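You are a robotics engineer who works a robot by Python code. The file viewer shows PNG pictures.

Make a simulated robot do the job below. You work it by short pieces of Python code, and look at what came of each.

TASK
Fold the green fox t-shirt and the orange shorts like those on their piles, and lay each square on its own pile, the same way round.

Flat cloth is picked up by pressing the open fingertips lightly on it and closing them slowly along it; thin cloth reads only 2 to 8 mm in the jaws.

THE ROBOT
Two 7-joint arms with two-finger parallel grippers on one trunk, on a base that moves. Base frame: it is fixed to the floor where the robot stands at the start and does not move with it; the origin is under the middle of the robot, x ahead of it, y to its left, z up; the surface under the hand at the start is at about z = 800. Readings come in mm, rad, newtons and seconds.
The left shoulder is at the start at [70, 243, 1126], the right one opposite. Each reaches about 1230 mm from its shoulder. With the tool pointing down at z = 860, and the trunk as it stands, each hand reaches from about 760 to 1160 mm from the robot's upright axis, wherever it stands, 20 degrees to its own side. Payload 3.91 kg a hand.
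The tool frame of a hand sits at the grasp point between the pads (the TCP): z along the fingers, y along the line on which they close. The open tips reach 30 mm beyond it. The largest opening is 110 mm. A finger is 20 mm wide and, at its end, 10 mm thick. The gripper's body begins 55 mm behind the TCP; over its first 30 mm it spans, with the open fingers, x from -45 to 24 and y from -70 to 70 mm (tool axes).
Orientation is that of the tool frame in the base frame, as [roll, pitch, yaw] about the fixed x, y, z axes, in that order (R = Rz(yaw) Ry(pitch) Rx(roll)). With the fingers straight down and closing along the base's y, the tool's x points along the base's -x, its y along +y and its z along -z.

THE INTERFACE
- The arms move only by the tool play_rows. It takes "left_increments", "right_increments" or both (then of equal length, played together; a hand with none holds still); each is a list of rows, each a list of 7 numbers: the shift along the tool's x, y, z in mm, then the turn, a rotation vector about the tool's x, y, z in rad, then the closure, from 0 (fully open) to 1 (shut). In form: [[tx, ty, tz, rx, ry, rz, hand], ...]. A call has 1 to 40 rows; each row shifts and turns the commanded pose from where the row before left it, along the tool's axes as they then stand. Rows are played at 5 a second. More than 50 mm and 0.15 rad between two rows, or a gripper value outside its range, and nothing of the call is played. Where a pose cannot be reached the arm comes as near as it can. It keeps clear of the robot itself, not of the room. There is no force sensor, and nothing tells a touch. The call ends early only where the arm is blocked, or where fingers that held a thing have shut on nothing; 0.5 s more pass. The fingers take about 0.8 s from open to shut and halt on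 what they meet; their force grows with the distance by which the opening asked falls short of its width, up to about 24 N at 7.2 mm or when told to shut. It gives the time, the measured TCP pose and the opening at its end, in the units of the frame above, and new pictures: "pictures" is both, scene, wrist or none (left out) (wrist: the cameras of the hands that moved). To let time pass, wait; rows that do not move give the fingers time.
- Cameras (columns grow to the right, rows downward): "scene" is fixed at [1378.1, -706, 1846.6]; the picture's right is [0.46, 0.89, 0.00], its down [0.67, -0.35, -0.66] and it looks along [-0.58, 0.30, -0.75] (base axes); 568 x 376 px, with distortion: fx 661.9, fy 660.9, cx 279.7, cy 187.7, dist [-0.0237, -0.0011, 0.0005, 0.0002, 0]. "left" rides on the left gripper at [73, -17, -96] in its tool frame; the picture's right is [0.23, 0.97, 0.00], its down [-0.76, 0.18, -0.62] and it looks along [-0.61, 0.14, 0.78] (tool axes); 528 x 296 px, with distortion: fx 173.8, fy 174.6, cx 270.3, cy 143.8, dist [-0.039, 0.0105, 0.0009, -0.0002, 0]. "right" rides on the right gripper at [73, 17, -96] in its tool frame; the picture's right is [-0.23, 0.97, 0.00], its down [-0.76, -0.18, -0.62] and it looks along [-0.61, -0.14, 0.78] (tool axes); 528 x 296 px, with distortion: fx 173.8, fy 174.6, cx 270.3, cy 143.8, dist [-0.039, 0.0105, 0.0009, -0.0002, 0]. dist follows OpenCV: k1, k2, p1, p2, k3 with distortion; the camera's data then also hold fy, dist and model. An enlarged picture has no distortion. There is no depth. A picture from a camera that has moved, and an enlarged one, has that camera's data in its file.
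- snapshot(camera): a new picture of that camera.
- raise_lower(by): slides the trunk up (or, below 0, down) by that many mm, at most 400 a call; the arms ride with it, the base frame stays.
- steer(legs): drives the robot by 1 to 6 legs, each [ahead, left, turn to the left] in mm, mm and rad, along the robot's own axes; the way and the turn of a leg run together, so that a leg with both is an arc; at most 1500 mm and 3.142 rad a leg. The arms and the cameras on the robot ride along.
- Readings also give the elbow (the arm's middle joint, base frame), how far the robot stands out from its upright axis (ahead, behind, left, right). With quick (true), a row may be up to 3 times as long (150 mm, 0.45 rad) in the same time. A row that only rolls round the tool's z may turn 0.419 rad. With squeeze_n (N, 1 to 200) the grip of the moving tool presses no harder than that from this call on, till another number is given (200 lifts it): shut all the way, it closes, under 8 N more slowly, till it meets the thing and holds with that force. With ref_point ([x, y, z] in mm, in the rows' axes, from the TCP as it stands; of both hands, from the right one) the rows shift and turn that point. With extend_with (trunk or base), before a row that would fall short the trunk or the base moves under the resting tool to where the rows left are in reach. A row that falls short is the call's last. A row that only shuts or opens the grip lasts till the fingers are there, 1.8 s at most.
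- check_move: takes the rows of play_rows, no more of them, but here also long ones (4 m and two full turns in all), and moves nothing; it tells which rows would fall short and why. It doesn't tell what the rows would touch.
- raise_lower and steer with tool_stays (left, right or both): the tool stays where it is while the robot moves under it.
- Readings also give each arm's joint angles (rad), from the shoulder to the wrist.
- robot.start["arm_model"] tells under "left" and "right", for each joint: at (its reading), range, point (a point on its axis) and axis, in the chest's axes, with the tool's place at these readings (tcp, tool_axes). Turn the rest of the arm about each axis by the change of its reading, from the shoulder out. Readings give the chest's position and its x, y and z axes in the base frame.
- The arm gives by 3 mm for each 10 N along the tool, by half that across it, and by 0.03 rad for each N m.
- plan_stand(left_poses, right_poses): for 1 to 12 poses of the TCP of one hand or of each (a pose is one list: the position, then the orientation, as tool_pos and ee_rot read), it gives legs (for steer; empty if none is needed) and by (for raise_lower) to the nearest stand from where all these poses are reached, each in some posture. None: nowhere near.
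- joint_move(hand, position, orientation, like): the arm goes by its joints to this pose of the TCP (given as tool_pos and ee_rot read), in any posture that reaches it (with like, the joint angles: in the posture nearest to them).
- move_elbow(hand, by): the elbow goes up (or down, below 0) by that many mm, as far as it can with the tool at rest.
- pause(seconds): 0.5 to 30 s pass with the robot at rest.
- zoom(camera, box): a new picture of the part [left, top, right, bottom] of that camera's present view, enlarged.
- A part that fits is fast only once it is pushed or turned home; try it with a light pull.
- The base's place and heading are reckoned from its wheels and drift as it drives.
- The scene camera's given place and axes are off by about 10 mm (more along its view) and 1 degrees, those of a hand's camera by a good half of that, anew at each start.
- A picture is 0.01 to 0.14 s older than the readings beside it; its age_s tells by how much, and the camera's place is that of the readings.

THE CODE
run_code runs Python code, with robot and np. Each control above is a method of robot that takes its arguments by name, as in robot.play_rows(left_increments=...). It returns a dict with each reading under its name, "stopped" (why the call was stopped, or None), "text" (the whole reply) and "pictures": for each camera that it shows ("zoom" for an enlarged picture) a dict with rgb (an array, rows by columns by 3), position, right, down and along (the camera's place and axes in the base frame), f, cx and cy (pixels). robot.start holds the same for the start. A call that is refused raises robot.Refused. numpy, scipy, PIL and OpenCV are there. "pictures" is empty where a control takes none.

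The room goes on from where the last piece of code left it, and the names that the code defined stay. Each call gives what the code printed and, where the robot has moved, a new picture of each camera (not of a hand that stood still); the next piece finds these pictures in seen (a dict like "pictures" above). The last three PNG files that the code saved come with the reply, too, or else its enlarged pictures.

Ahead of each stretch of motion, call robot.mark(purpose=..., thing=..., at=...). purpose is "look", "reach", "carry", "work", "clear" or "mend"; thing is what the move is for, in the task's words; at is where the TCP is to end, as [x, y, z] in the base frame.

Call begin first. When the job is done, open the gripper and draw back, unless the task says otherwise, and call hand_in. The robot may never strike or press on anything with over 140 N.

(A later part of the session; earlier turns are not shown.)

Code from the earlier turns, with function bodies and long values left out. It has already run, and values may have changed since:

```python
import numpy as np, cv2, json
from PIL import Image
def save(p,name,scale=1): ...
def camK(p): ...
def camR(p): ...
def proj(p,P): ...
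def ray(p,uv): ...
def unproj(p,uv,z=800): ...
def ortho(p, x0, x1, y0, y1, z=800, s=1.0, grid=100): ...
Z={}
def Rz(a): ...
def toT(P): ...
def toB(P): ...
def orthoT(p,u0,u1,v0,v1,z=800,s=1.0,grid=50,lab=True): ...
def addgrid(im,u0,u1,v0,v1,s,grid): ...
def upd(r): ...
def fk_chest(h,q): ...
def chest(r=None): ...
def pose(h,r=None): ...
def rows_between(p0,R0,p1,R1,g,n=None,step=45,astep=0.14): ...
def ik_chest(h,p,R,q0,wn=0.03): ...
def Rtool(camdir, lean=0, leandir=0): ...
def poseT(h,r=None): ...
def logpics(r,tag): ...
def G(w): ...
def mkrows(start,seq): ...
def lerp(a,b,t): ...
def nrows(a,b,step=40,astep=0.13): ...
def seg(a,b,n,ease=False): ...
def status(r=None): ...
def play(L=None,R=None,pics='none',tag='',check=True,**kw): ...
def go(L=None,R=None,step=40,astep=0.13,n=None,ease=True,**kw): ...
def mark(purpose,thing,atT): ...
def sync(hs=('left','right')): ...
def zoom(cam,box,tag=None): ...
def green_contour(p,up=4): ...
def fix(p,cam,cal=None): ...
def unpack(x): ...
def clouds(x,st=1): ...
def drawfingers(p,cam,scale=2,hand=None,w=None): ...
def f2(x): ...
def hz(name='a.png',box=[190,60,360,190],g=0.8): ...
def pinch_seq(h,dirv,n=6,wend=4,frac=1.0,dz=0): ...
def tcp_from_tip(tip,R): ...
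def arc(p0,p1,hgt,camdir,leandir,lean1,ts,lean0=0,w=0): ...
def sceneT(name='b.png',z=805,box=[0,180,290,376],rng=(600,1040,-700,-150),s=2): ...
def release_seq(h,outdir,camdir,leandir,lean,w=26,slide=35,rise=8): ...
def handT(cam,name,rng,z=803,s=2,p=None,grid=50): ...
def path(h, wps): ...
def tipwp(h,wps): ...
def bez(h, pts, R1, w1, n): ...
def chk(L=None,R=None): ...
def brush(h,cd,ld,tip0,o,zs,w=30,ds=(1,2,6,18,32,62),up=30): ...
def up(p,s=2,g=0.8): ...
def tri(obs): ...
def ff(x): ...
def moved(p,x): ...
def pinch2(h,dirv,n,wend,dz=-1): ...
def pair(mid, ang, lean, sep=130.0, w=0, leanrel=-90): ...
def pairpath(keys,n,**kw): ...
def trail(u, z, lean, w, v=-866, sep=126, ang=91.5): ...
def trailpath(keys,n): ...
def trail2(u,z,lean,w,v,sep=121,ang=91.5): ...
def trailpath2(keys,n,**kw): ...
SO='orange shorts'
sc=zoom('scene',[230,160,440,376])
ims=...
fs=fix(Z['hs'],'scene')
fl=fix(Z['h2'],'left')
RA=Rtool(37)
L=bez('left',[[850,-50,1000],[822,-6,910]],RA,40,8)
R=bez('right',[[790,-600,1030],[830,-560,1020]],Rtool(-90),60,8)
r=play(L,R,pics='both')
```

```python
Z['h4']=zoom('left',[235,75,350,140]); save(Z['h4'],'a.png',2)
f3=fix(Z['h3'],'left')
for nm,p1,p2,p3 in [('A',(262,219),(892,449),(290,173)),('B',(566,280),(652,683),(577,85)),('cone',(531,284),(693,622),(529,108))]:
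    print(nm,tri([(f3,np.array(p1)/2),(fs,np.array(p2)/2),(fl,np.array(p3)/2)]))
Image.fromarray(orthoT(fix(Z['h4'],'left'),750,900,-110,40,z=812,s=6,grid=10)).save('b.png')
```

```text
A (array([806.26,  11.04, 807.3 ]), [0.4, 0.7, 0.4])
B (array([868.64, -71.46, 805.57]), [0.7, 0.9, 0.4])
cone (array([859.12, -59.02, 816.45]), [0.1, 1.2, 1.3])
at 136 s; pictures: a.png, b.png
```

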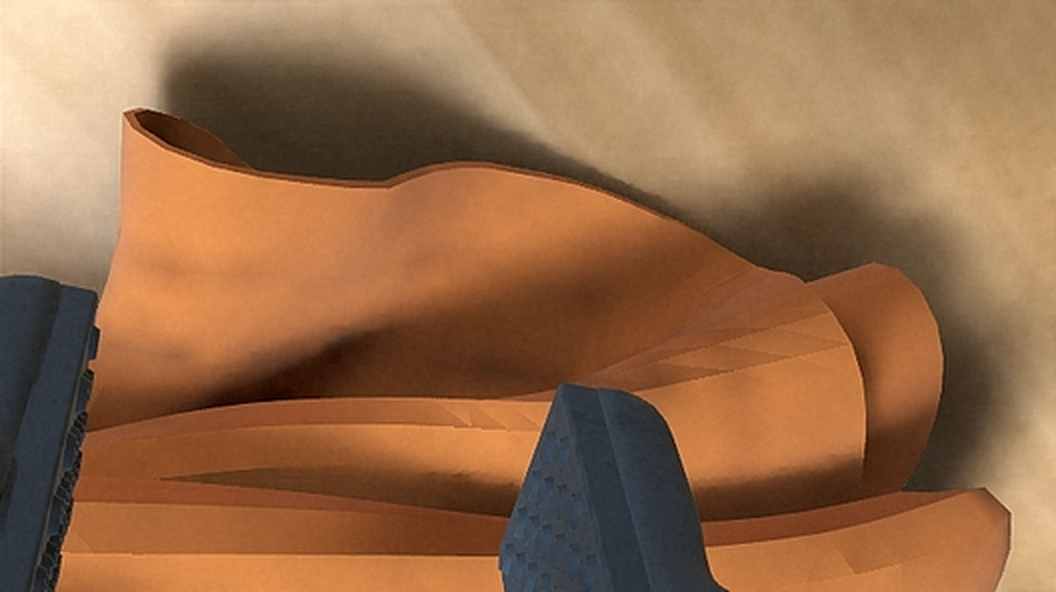

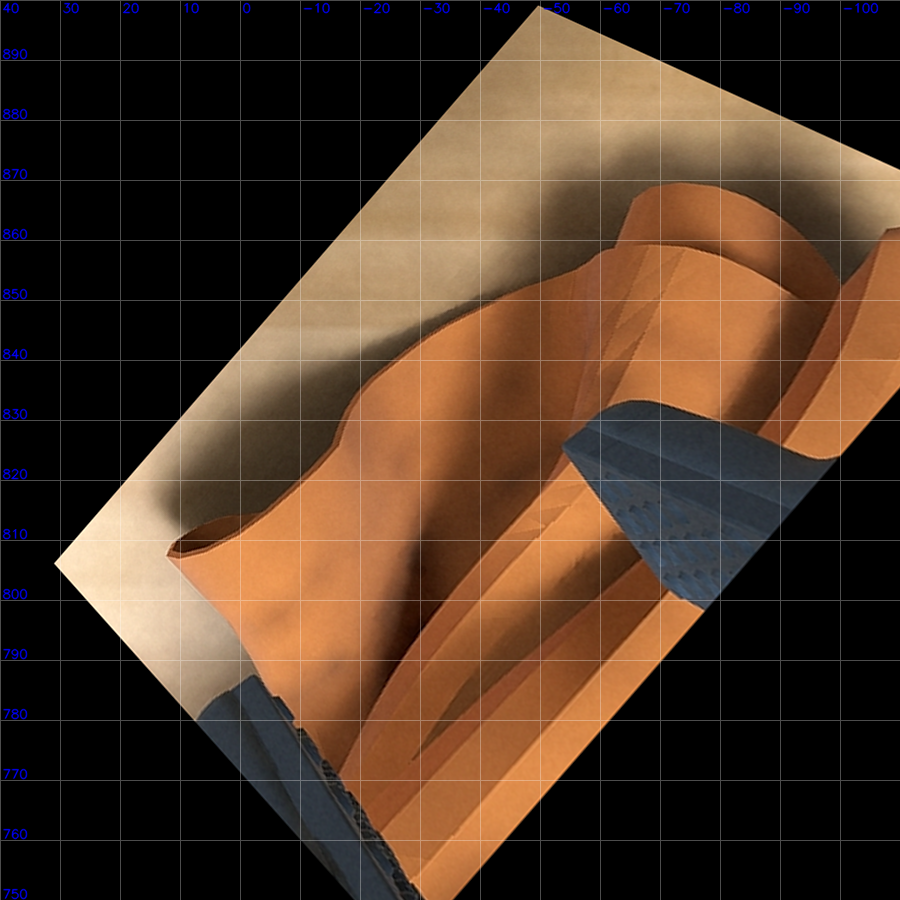

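```python
sync()
mark('reach',SO,[808.5,-13.5,830])
L=path('left',[([809,-13,850],RA,37,2),([808.5,-13.5,838],RA,37,1),([808.5,-13.5,830],RA,37,3)])
play(L,None); status()
dA=[np.cos(np.radians(-53)),np.sin(np.radians(-53)),0]
r=play(pinch_seq('left',dA,6),None); status()
save(zoom('left',[200,60,360,170]),'a.png',2)
```

```text
left at [808.7 -14.3 832.8] cmd [808.5 -13.5 830. ] rot err [ 0.17 -0.38  0.02] w 36.8 q [ 1.81  0.94 -2.07  2.15  1.51 -1.24 -1.31]
right at [ 829.6 -560.9 1020.1] cmd [ 830.  -560.6 1020.1] rot err [-0.   -0.11 -0.11] w 60.3 q [ 2.05  1.08 -1.95  2.1   1.78 -1.5  -0.58]
t 137.7 stopped None
left at [818.9 -26.8 832.7] cmd [818.4 -26.7 830. ] rot err [-0.12  0.2   0.08] w 7.4 q [ 1.8   0.9  -2.05  2.13  1.53 -1.24 -1.31]
right at [ 829.9 -560.9 1019.9] cmd [ 830.  -560.6 1020.1] rot err [-0.   -0.11 -0.11] w 60.3 q [ 2.05  1.08 -1.95  2.1   1.78 -1.5  -0.58]
t 139.5 stopped None
at 140 s; pictures: scene, left, a.png
```

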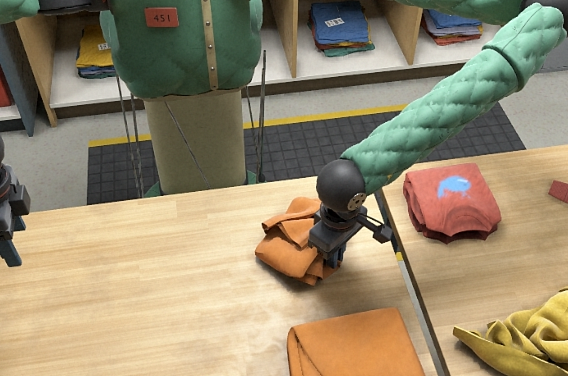

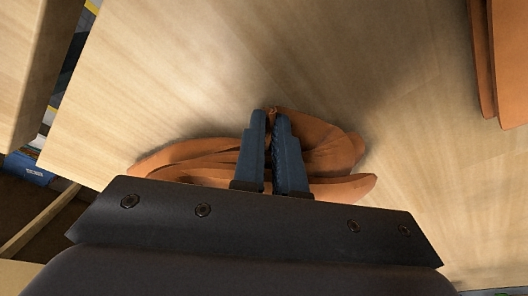

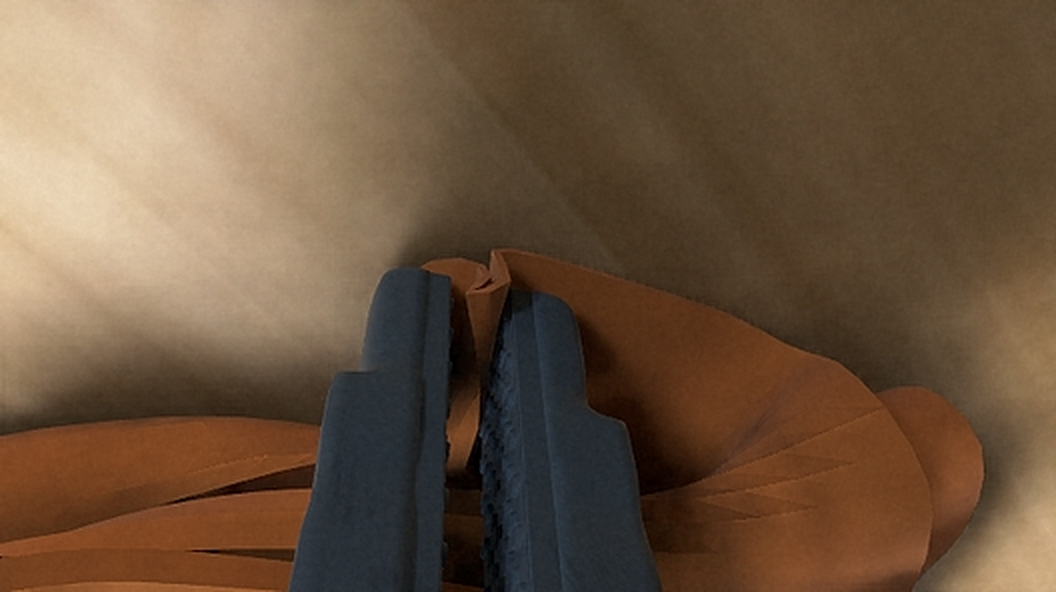

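```python
mark('work',SO,[830,-270,1330])
L=bez('left',[[815,-30,930],[810,-120,1100],[830,-270,1330]],Rtool(0),0,18)
r=play(L,None,pics='both'); status()
```

```text
left at [ 829.1 -269.6 1330.8] cmd [ 830. -270. 1330.] rot err [-0.09 -0.4   0.18] w 7.1 q [ 2.23  0.45 -1.62  1.71  2.18 -1.71 -1.86]
right at [ 830.3 -560.7 1019.8] cmd [ 830.  -560.6 1020.1] rot err [ 0.    0.   -0.11] w 60.3 q [ 2.05  1.08 -1.95  2.11  1.78 -1.5  -0.58]
t 144.3 stopped None
at 145 s; pictures: scene, left
```

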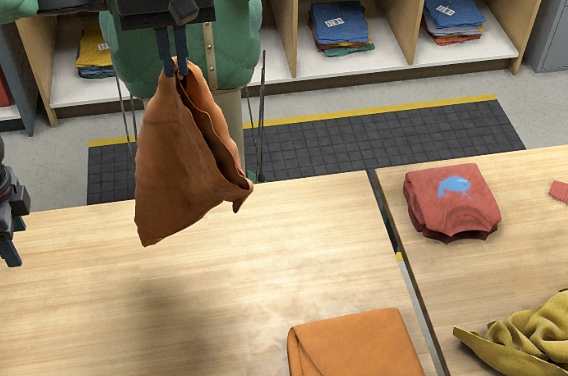

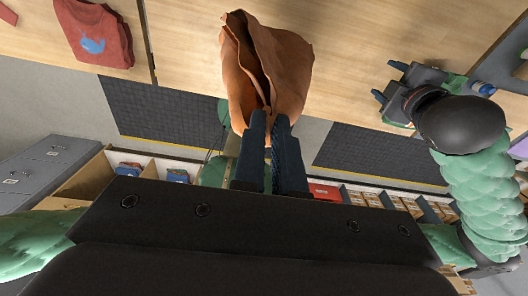

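```python
Z['g1']=zoom('scene',[105,45,285,255]); save(Z['g1'],'a.png',2.4)
Z['g2']=zoom('left',[200,0,340,150]); save(Z['g2'],'b.png',2.4)
save(robot.snapshot(camera='right')['pictures']['right'],'c.png',2)
```

```text
at 149 s; pictures: a.png, b.png, c.png
```

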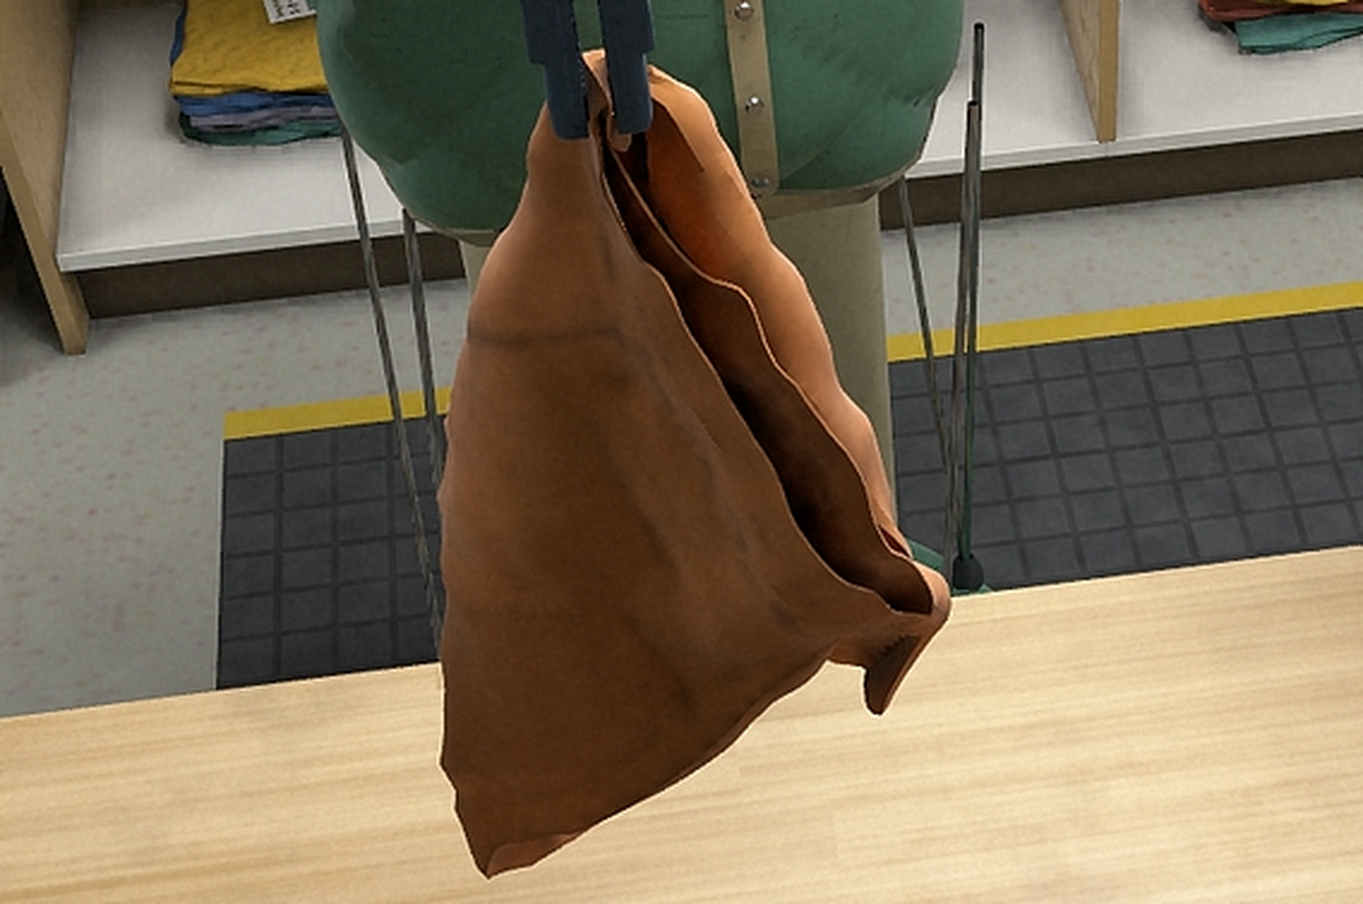

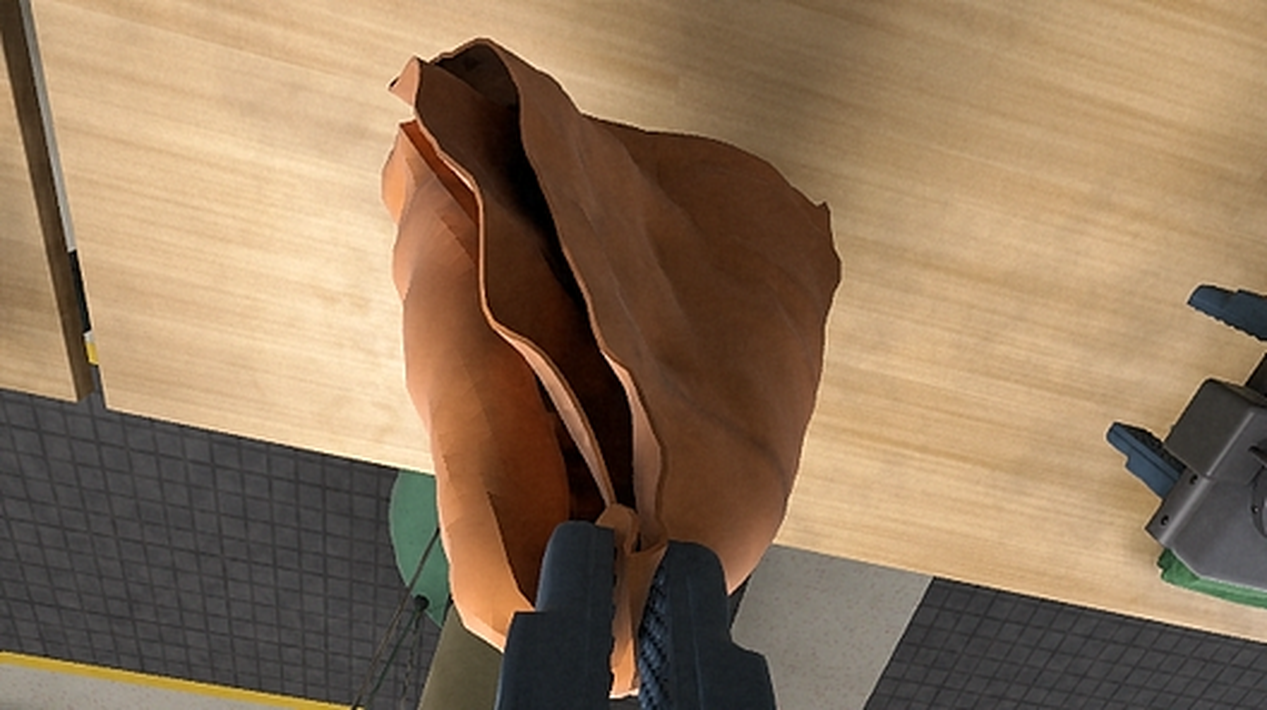

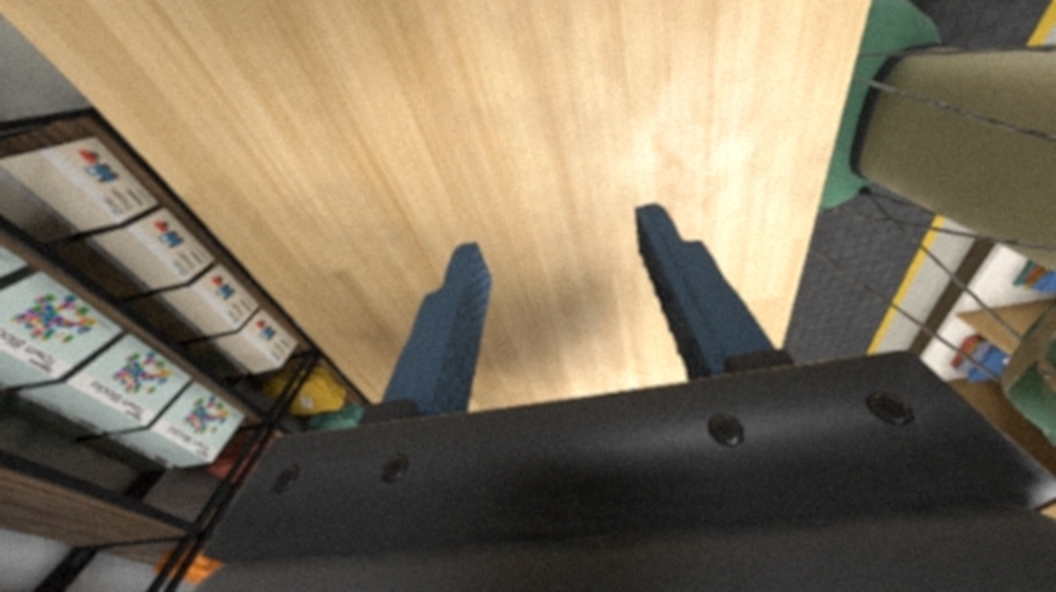

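```python
g1=fix(Z['g1'],'scene');g2=fix(Z['g2'],'left')
for nm,p1,p2 in [('tip',(877,714),(390,87)),('bend',(948,597),(415,58)),('front end',(915,612),(483,38)),('kink',(742,292),(492,322)),('kink2',(655,270),(615,357)),('hemcorner',(489,878),(828,203)),('line top',(615,338),(685,392)),('line end',(470,335),(785,470)),('seam',(828,660),(585,115))]:
    print(nm,tri([(g1,np.array(p1)/2.4),(g2,np.array(p2)/2.4)]))
Z['g3']=zoom('scene',[205,160,275,225]); save(Z['g3'],'a.png',2)
Z['g4']=zoom('left',[205,0,275,50]); save(Z['g4'],'b.png',2)
```

```text
tip (array([ 873.26, -188.5 , 1060.17]), [14.6, 14.6])
bend (array([ 882.91, -184.71, 1118.97]), [8.7, 8.7])
front end (array([ 892.53, -200.95, 1125.06]), [12.4, 12.4])
kink (array([ 849.49, -233.97, 1238.53]), [1.3, 1.3])
kink2 (array([ 853.4 , -259.86, 1255.58]), [1.5, 1.5])
hemcorner (array([ 865.03, -354.94,  981.79]), [5.5, 5.5])
line top (array([ 838.38, -278.1 , 1217.2 ]), [4.4, 4.4])
line end (array([ 818.01, -319.05, 1205.15]), [1.3, 1.3])
seam (array([ 880.15, -231.37, 1094.61]), [13.2, 13.2])
at 149 s; pictures: a.png, b.png
```

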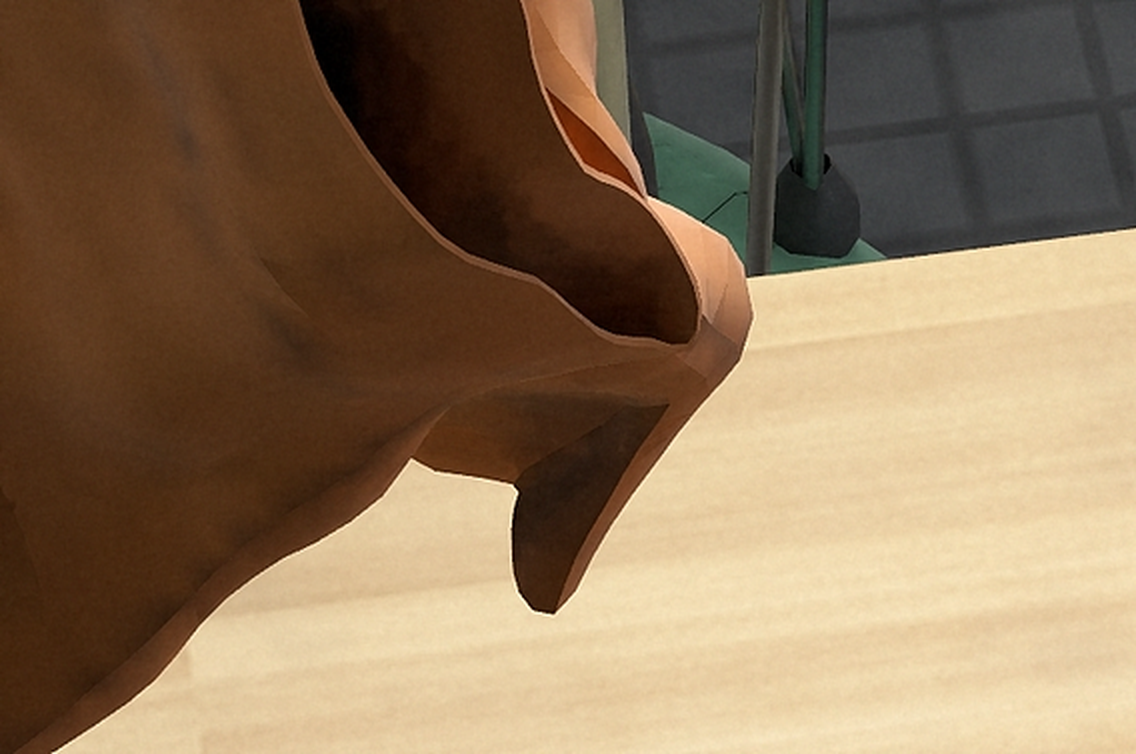

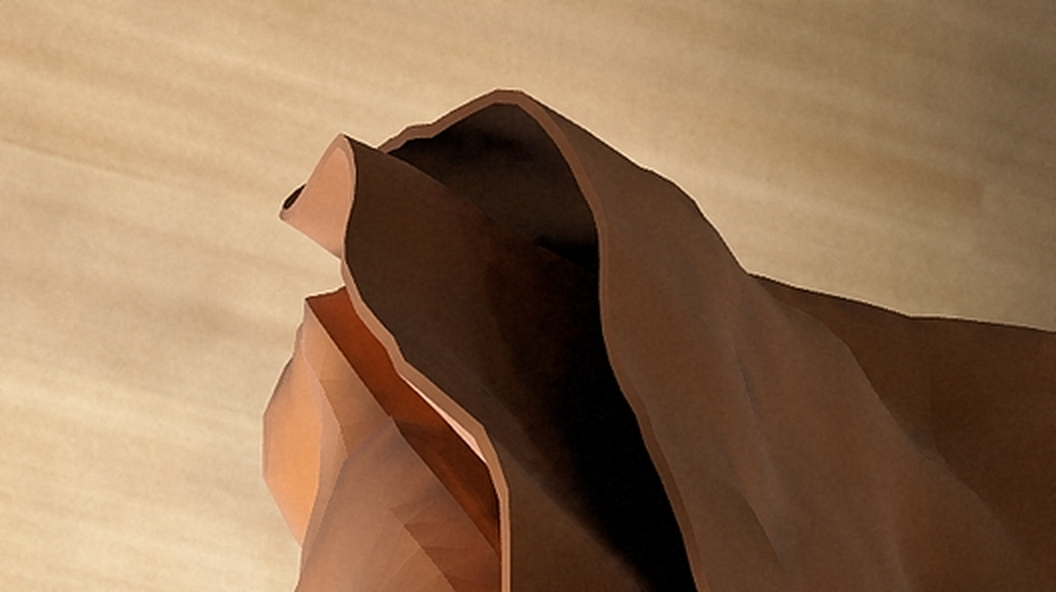

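```python
g3=fix(Z['g3'],'scene');g4=fix(Z['g4'],'left')
for nm,p1,p2 in [('corner a',(692,342),(285,215)),('corner b',(692,342),(380,150)),('back bulge',(690,265),(345,135)),('front bulge',(440,240),(510,92)),('front bulge2',(600,330),(510,92)),('hem tip',(552,612),(308,300)),('hem tip2',(552,612),(283,215)),('hem tip3',(552,612),(265,450)),('k',(585,168),(345,275)),('seam',(412,460),(748,272))]:
    print(nm,tri([(g3,np.array(p1)/2),(g4,np.array(p2)/2)]))
# epipolar lines of the scene's corner in the left picture
im=up(Z['g4'])
for uv,col in [((692,342),(0,255,0)),((552,612),(0,0,255)),((750,310),(255,255,0)),((412,460),(255,0,255))]:
    P=np.array([unproj(g3,np.array(uv)/2,z)[0] for z in range(960,1200,20)]); q=proj(g4,P)*2
    for z,a_ in zip(range(960,1200,20),q):
        if abs(a_).max()<3000: cv2.circle(im,(int(a_[0]),int(a_[1])),3,col,-1); cv2.putText(im,str(z),(int(a_[0])+4,int(a_[1])),0,0.4,col,1)
Image.fromarray(im).save('b.png')
```

```text
corner a (array([ 873.23, -183.75, 1099.97]), [1.0, 1.0])
corner b (array([ 882.62, -190.79, 1108.83]), [5.2, 5.2])
back bulge (array([ 884.12, -190.14, 1125.11]), [4.7, 4.7])
front bulge (array([ 893.76, -216.71, 1148.07]), [0.1, 0.1])
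front bulge2 (array([ 892.56, -205.75, 1124.85]), [7.8, 7.8])
hem tip (array([ 860.95, -189.57, 1041.43]), [15.5, 15.5])
hem tip2 (array([ 872.82, -189.62, 1056.74]), [16.5, 16.5])
hem tip3 (array([ 836.3 , -182.97, 1015.19]), [21.0, 21.0])
k (array([ 871.67, -196.95, 1133.11]), [0.2, 0.2])
seam (array([ 880.14, -232.61, 1092.08]), [10.6, 10.6])
at 149 s; pictures: b.png
```

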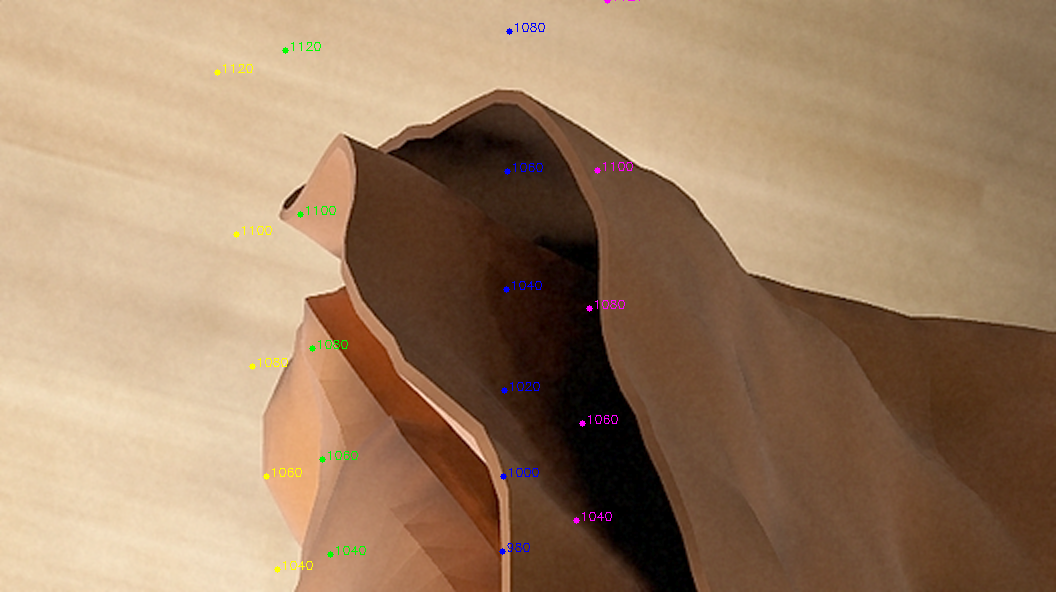

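```python
sync(['right'])
n=24
L=[[np.array([830,-270,1330.]),Rtool(180*(0.7*t+0.3*(3*t*t-2*t**3))),0] for t in np.arange(1,n+1)/n]
RB=Rtool(-85,62,-85)
R=bez('right',[[830,-560,1100],[797,-470,1155]],RB,50,n)
mark('reach',SO,[797,-470,1155])
r=play(L,R); 
r=upd(robot.pause(seconds=1.0)); status()
Z['g1']=zoom('scene',[70,45,280,265]); save(Z['g1'],'a.png',2.4)
Z['g2']=zoom('left',[190,0,350,150]); save(Z['g2'],'b.png',2.4)
Z['g3']=robot.snapshot(camera='right')['pictures']['right']; save(Z['g3'],'c.png',2.4)
```

```text
left at [ 829.2 -269.7 1330.8] cmd [ 830. -270. 1330.] rot err [ 0.09 -0.11  0.21] w 3.9 q [ 2.54  0.38 -2.03  1.7   2.43 -1.48  1.07]
right at [ 795.2 -469.  1154.7] cmd [ 797. -470. 1155.] rot err [-0.26 -0.31  0.48] w 51.3 q [ 1.87  1.24 -1.65  2.1   2.6  -0.97 -1.02]
t 155.8 stopped None
at 158 s; pictures: scene, right, left, a.png, b.png, c.png
```

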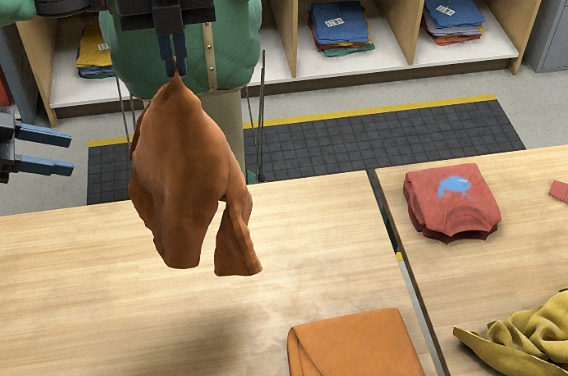

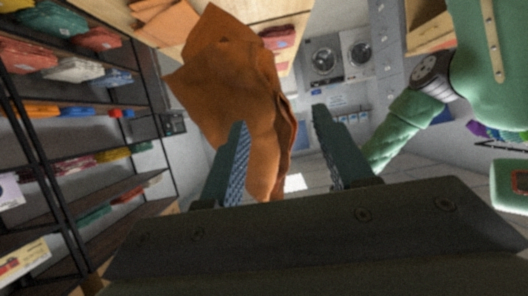

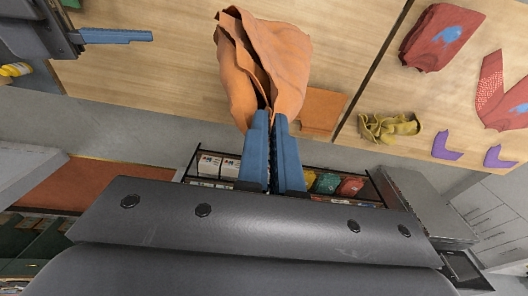

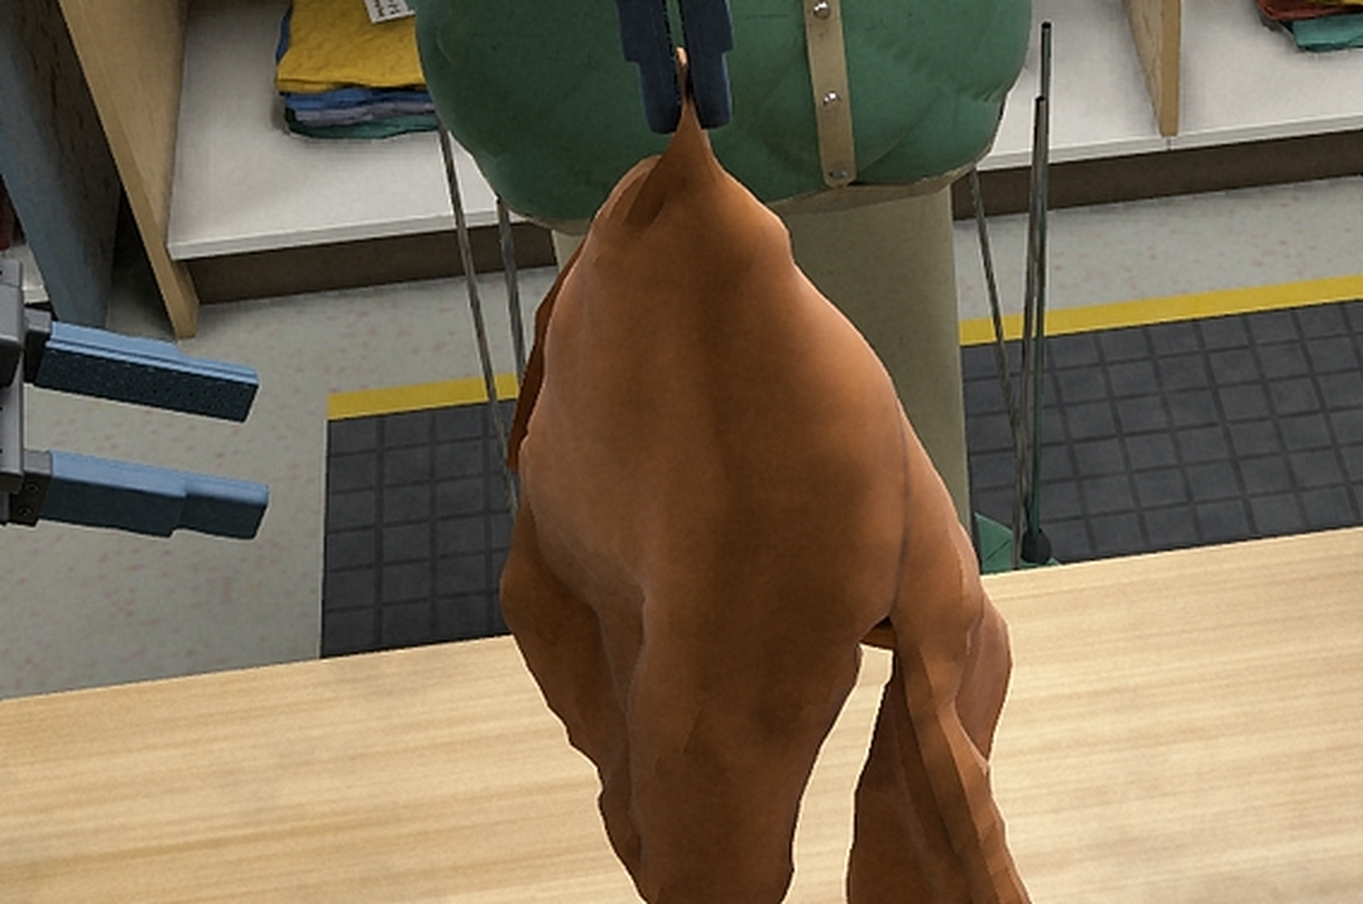

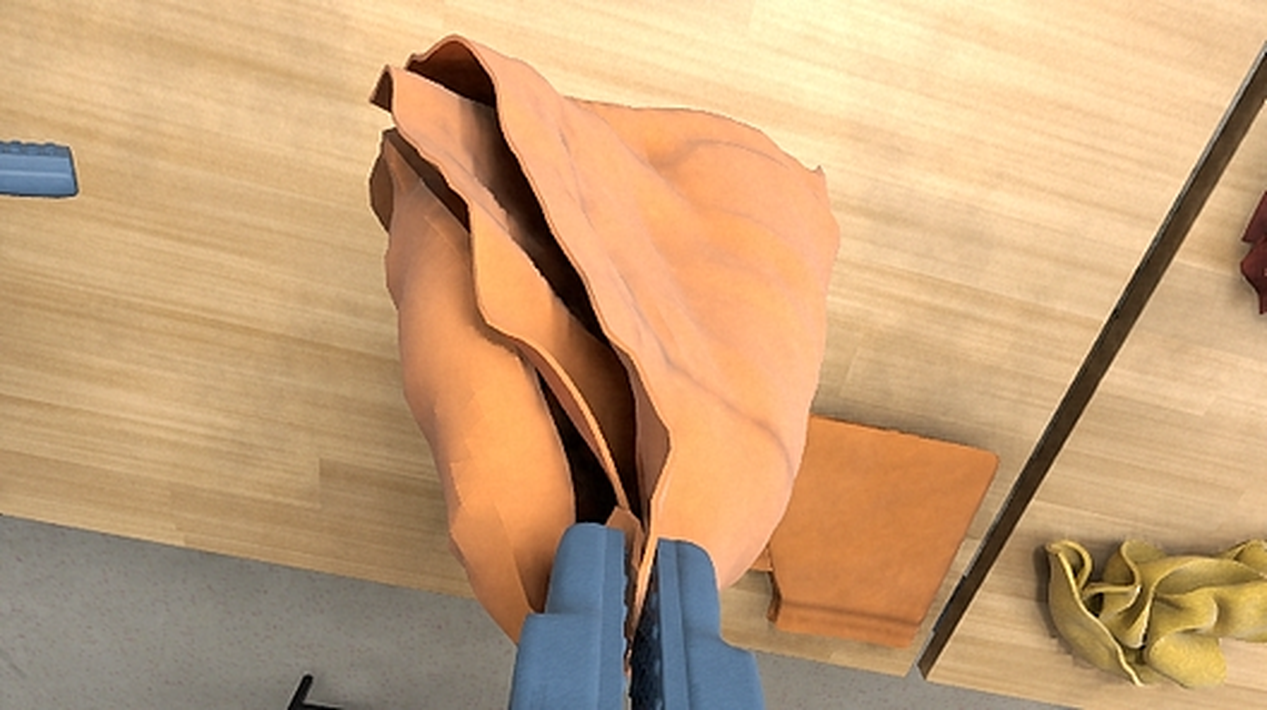

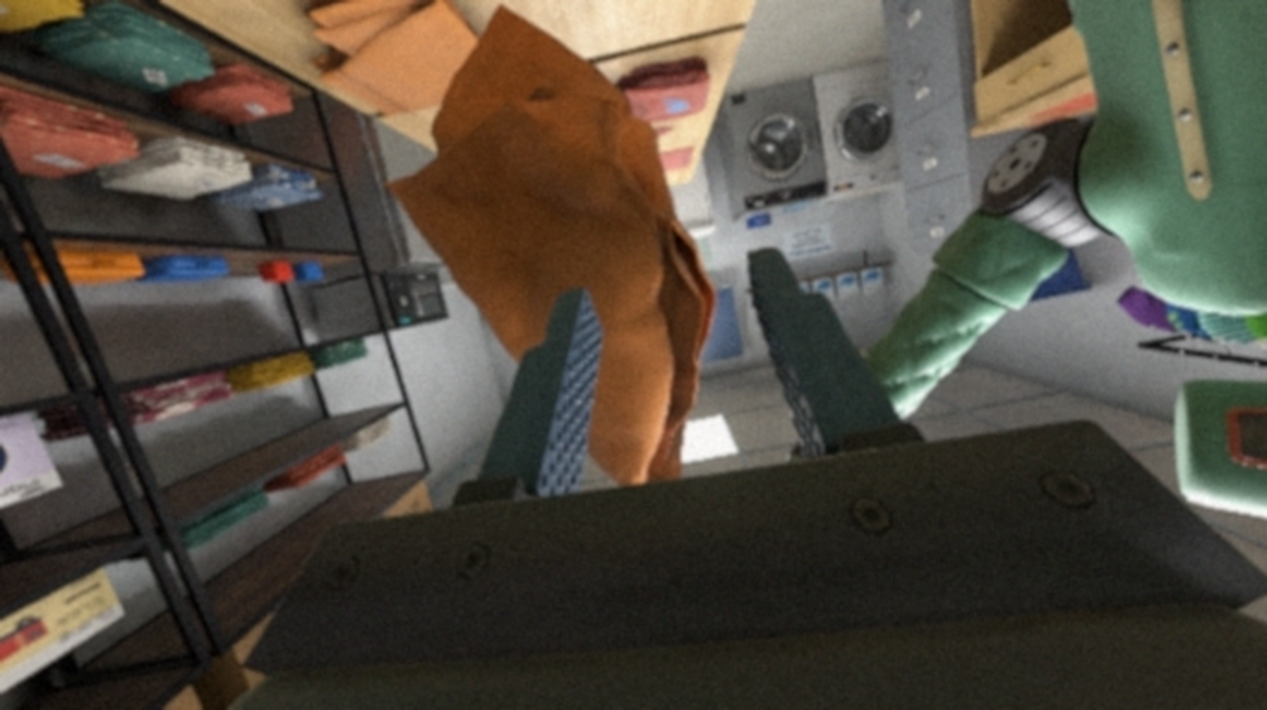

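```python
Z['g5']=zoom('right',[240,60,330,160]); Z['g4']=zoom('left',[205,0,275,50]); Z['g6']=zoom('left',[235,100,305,160])
g5=fix(Z['g5'],'right');g4=fix(Z['g4'],'left')
im=up(Z['g5'],g=0.6); Image.fromarray(im).save('a.png')
Image.fromarray(np.vstack([up(Z['g4'],g=1.0),up(Z['g6'],g=1.0)])).save('b.png')
g2=fix(Z['g2'],'left')
for uv,col in [((371,101),(0,255,0)),((387,66),(255,255,0)),((455,36),(0,255,255)),((382,131),(255,0,255))]:
    zs=range(1040,1170,10)
    P=np.array([unproj(g2,np.array(uv)/2.4,z)[0] for z in zs]); q=proj(g5,P)*2
    for z,a_,p_ in zip(zs,q,toT(P)):
        if abs(a_).max()<3000: cv2.circle(im,(int(a_[0]),int(a_[1])),2,col,-1); cv2.putText(im,str(z),(int(a_[0])+4,int(a_[1])),0,0.35,col,1)
Image.fromarray(im).save('c.png')
```

```text
at 159 s; pictures: a.png, b.png, c.png
```

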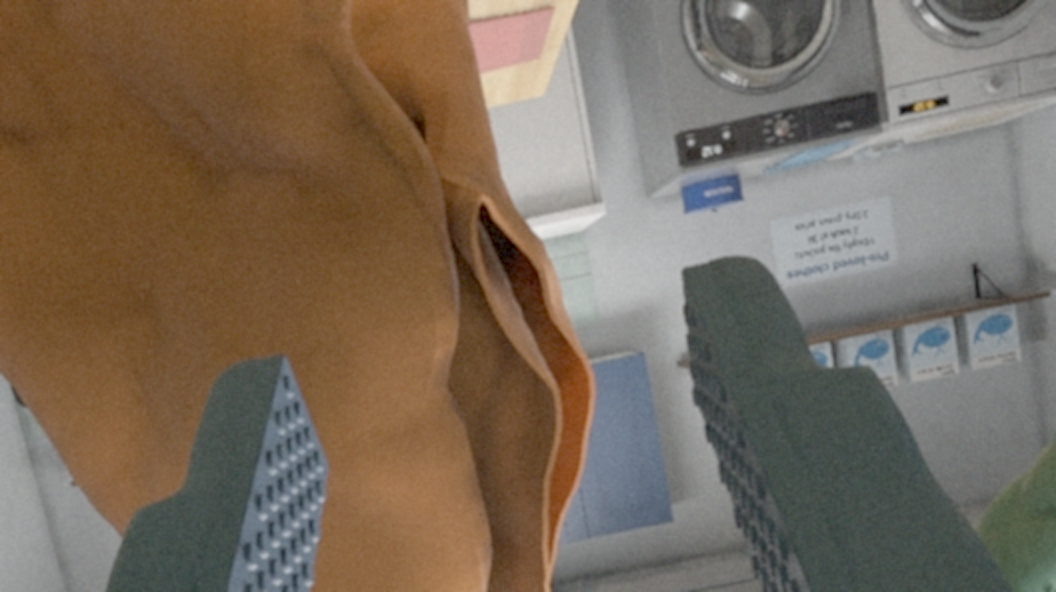

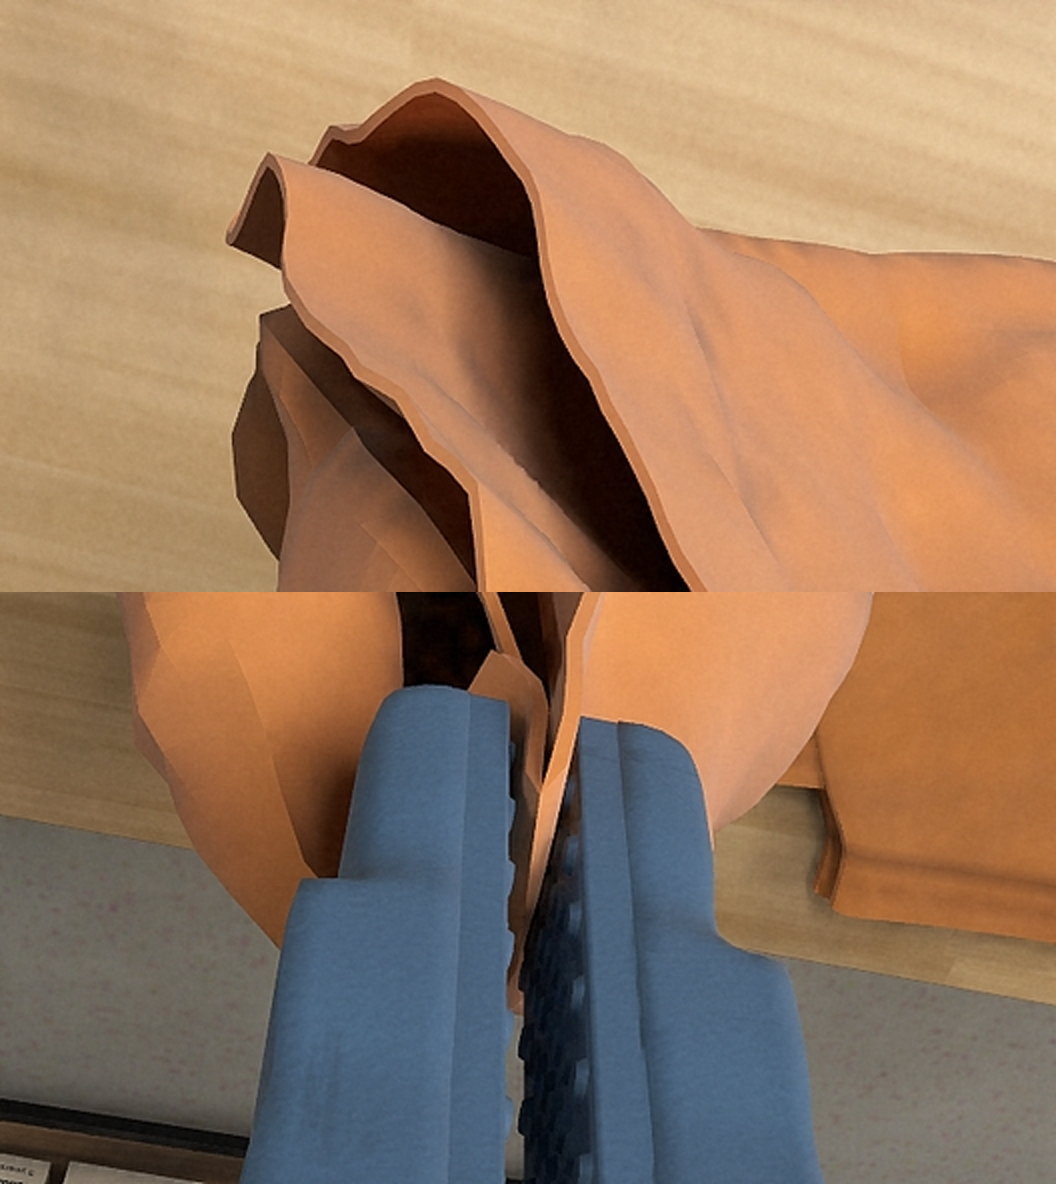

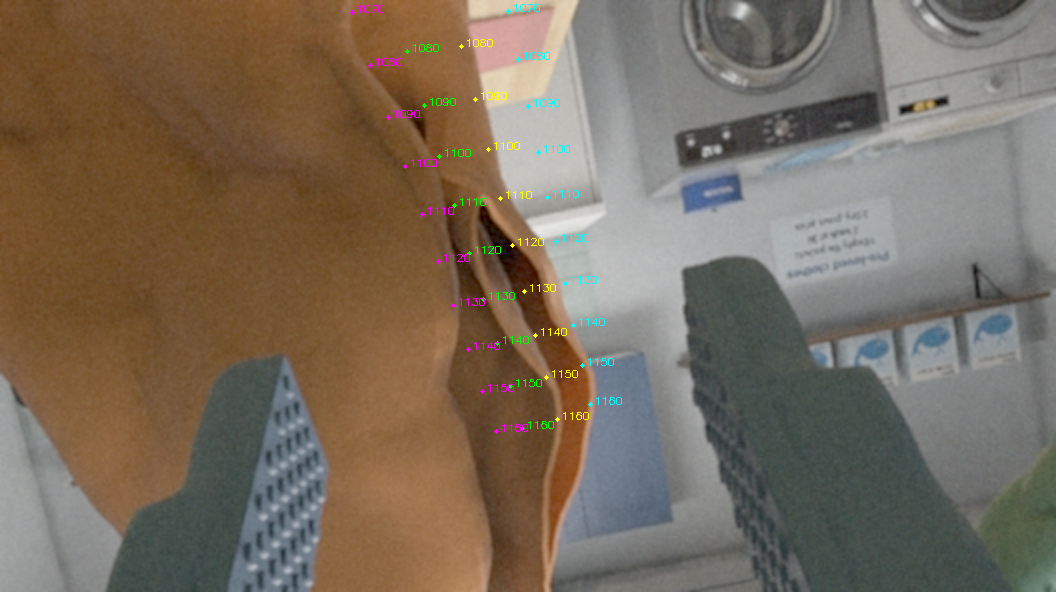

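```python
for nm,p1,p2 in [('corner',(483,198),(229,240)),('seam',(443,182),(280,268)),('back bulge',(540,362),(270,155)),('front',(545,262),(332,127)),('front bulge',(592,375),(436,80)),('A seam',(420,130),(262,316)),('A seam2',(455,290),(262,345))]:
    print(nm,tri([(g5,np.array(p1)/2),(g4,np.array(p2)/2)]))
print(toT(g5['position']))
```

```text
corner (array([ 788.87, -361.58, 1110.08]), [3.0, 3.0])
seam (array([ 793.72, -356.28, 1104.27]), [0.4, 0.4])
back bulge (array([ 779.36, -348.55, 1146.05]), [0.3, 0.3])
front (array([ 775.36, -346.35, 1124.59]), [1.1, 1.1])
front bulge (array([ 767.38, -330.15, 1152.69]), [0.8, 0.8])
A seam (array([ 798.63, -360.73, 1094.06]), [2.8, 2.8])
A seam2 (array([ 797.61, -353.16, 1127.03]), [2.3, 2.3])
[ 795.64 -581.44 1133.78]
at 159 s; pictures: none, as the robot has not moved
```

```python
sync(['right'])
RB=Rtool(-103,70,-103); zB=RB[:,2]; print(zB)
E=np.array([775.5,-349,1131])
mark('reach',SO,tcp_from_tip(E+25*zB,RB))
R=tipwp('right',[(E-45*zB,RB,28,4),(E-8*zB,RB,28,3)])
r=play(None,R); status()
Z['g5']=zoom('right',[235,70,325,170]); Z['g4']=zoom('left',[175,0,285,62])
Image.fromarray(np.vstack([up(Z['g4'],g=1.0),up(Z['g5'],g=0.6)])).save('a.png')
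```

```text
[ 0.21  0.92 -0.34]
left at [ 828.8 -269.9 1330.9] cmd [ 830. -270. 1330.] rot err [ 0.09 -0.17  0.21] w 3.9 q [ 2.54  0.37 -2.03  1.7   2.43 -1.48  1.07]
right at [ 767.  -384.4 1144.3] cmd [ 767.5 -383.8 1144. ] rot err [0.43 0.01 0.01] w 28.3 q [ 1.94  1.22 -1.78  2.33  2.31 -0.42 -0.59]
t 160.6 stopped None
at 161 s; pictures: scene, right, a.png
```

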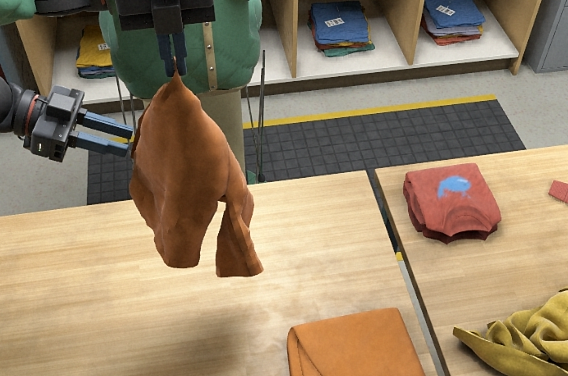

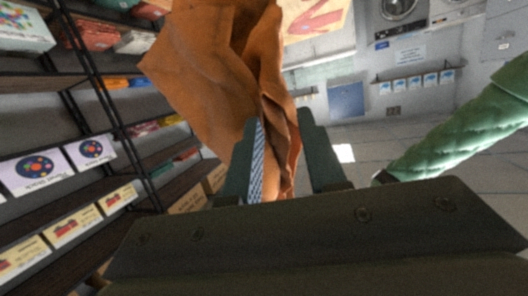

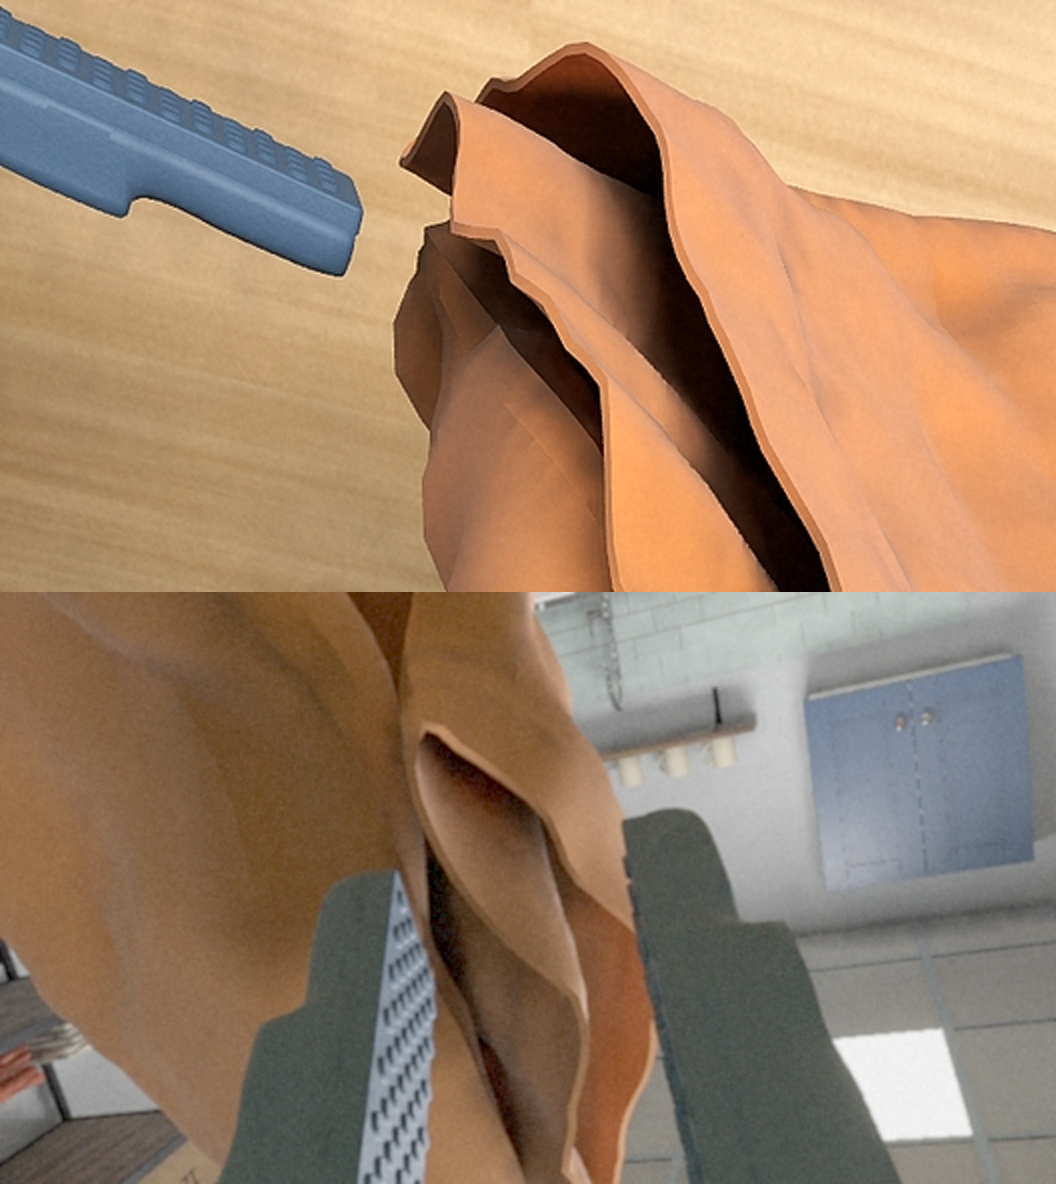

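```python
R=tipwp('right',[(E+26*zB+[-0.5,0,0],RB,28,4)])
r=play(None,R); status()
Z['g5']=zoom('right',[225,70,335,190]); Z['g4']=zoom('left',[175,0,285,62])
Image.fromarray(np.vstack([up(Z['g4'],g=1.0),up(Z['g5'],g=0.6)])).save('a.png')
```

```text
left at [ 829.4 -269.6 1330.6] cmd [ 830. -270. 1330.] rot err [ 0.09 -0.11  0.21] w 3.9 q [ 2.54  0.37 -2.03  1.7   2.43 -1.48  1.07]
right at [ 774.7 -353.  1132.9] cmd [ 774.2 -352.7 1132.4] rot err [ 0.32  0.04 -0.11] w 28.3 q [ 1.96  1.14 -1.84  2.33  2.25 -0.35 -0.53]
t 162.1 stopped None
at 163 s; pictures: scene, right, a.png
```

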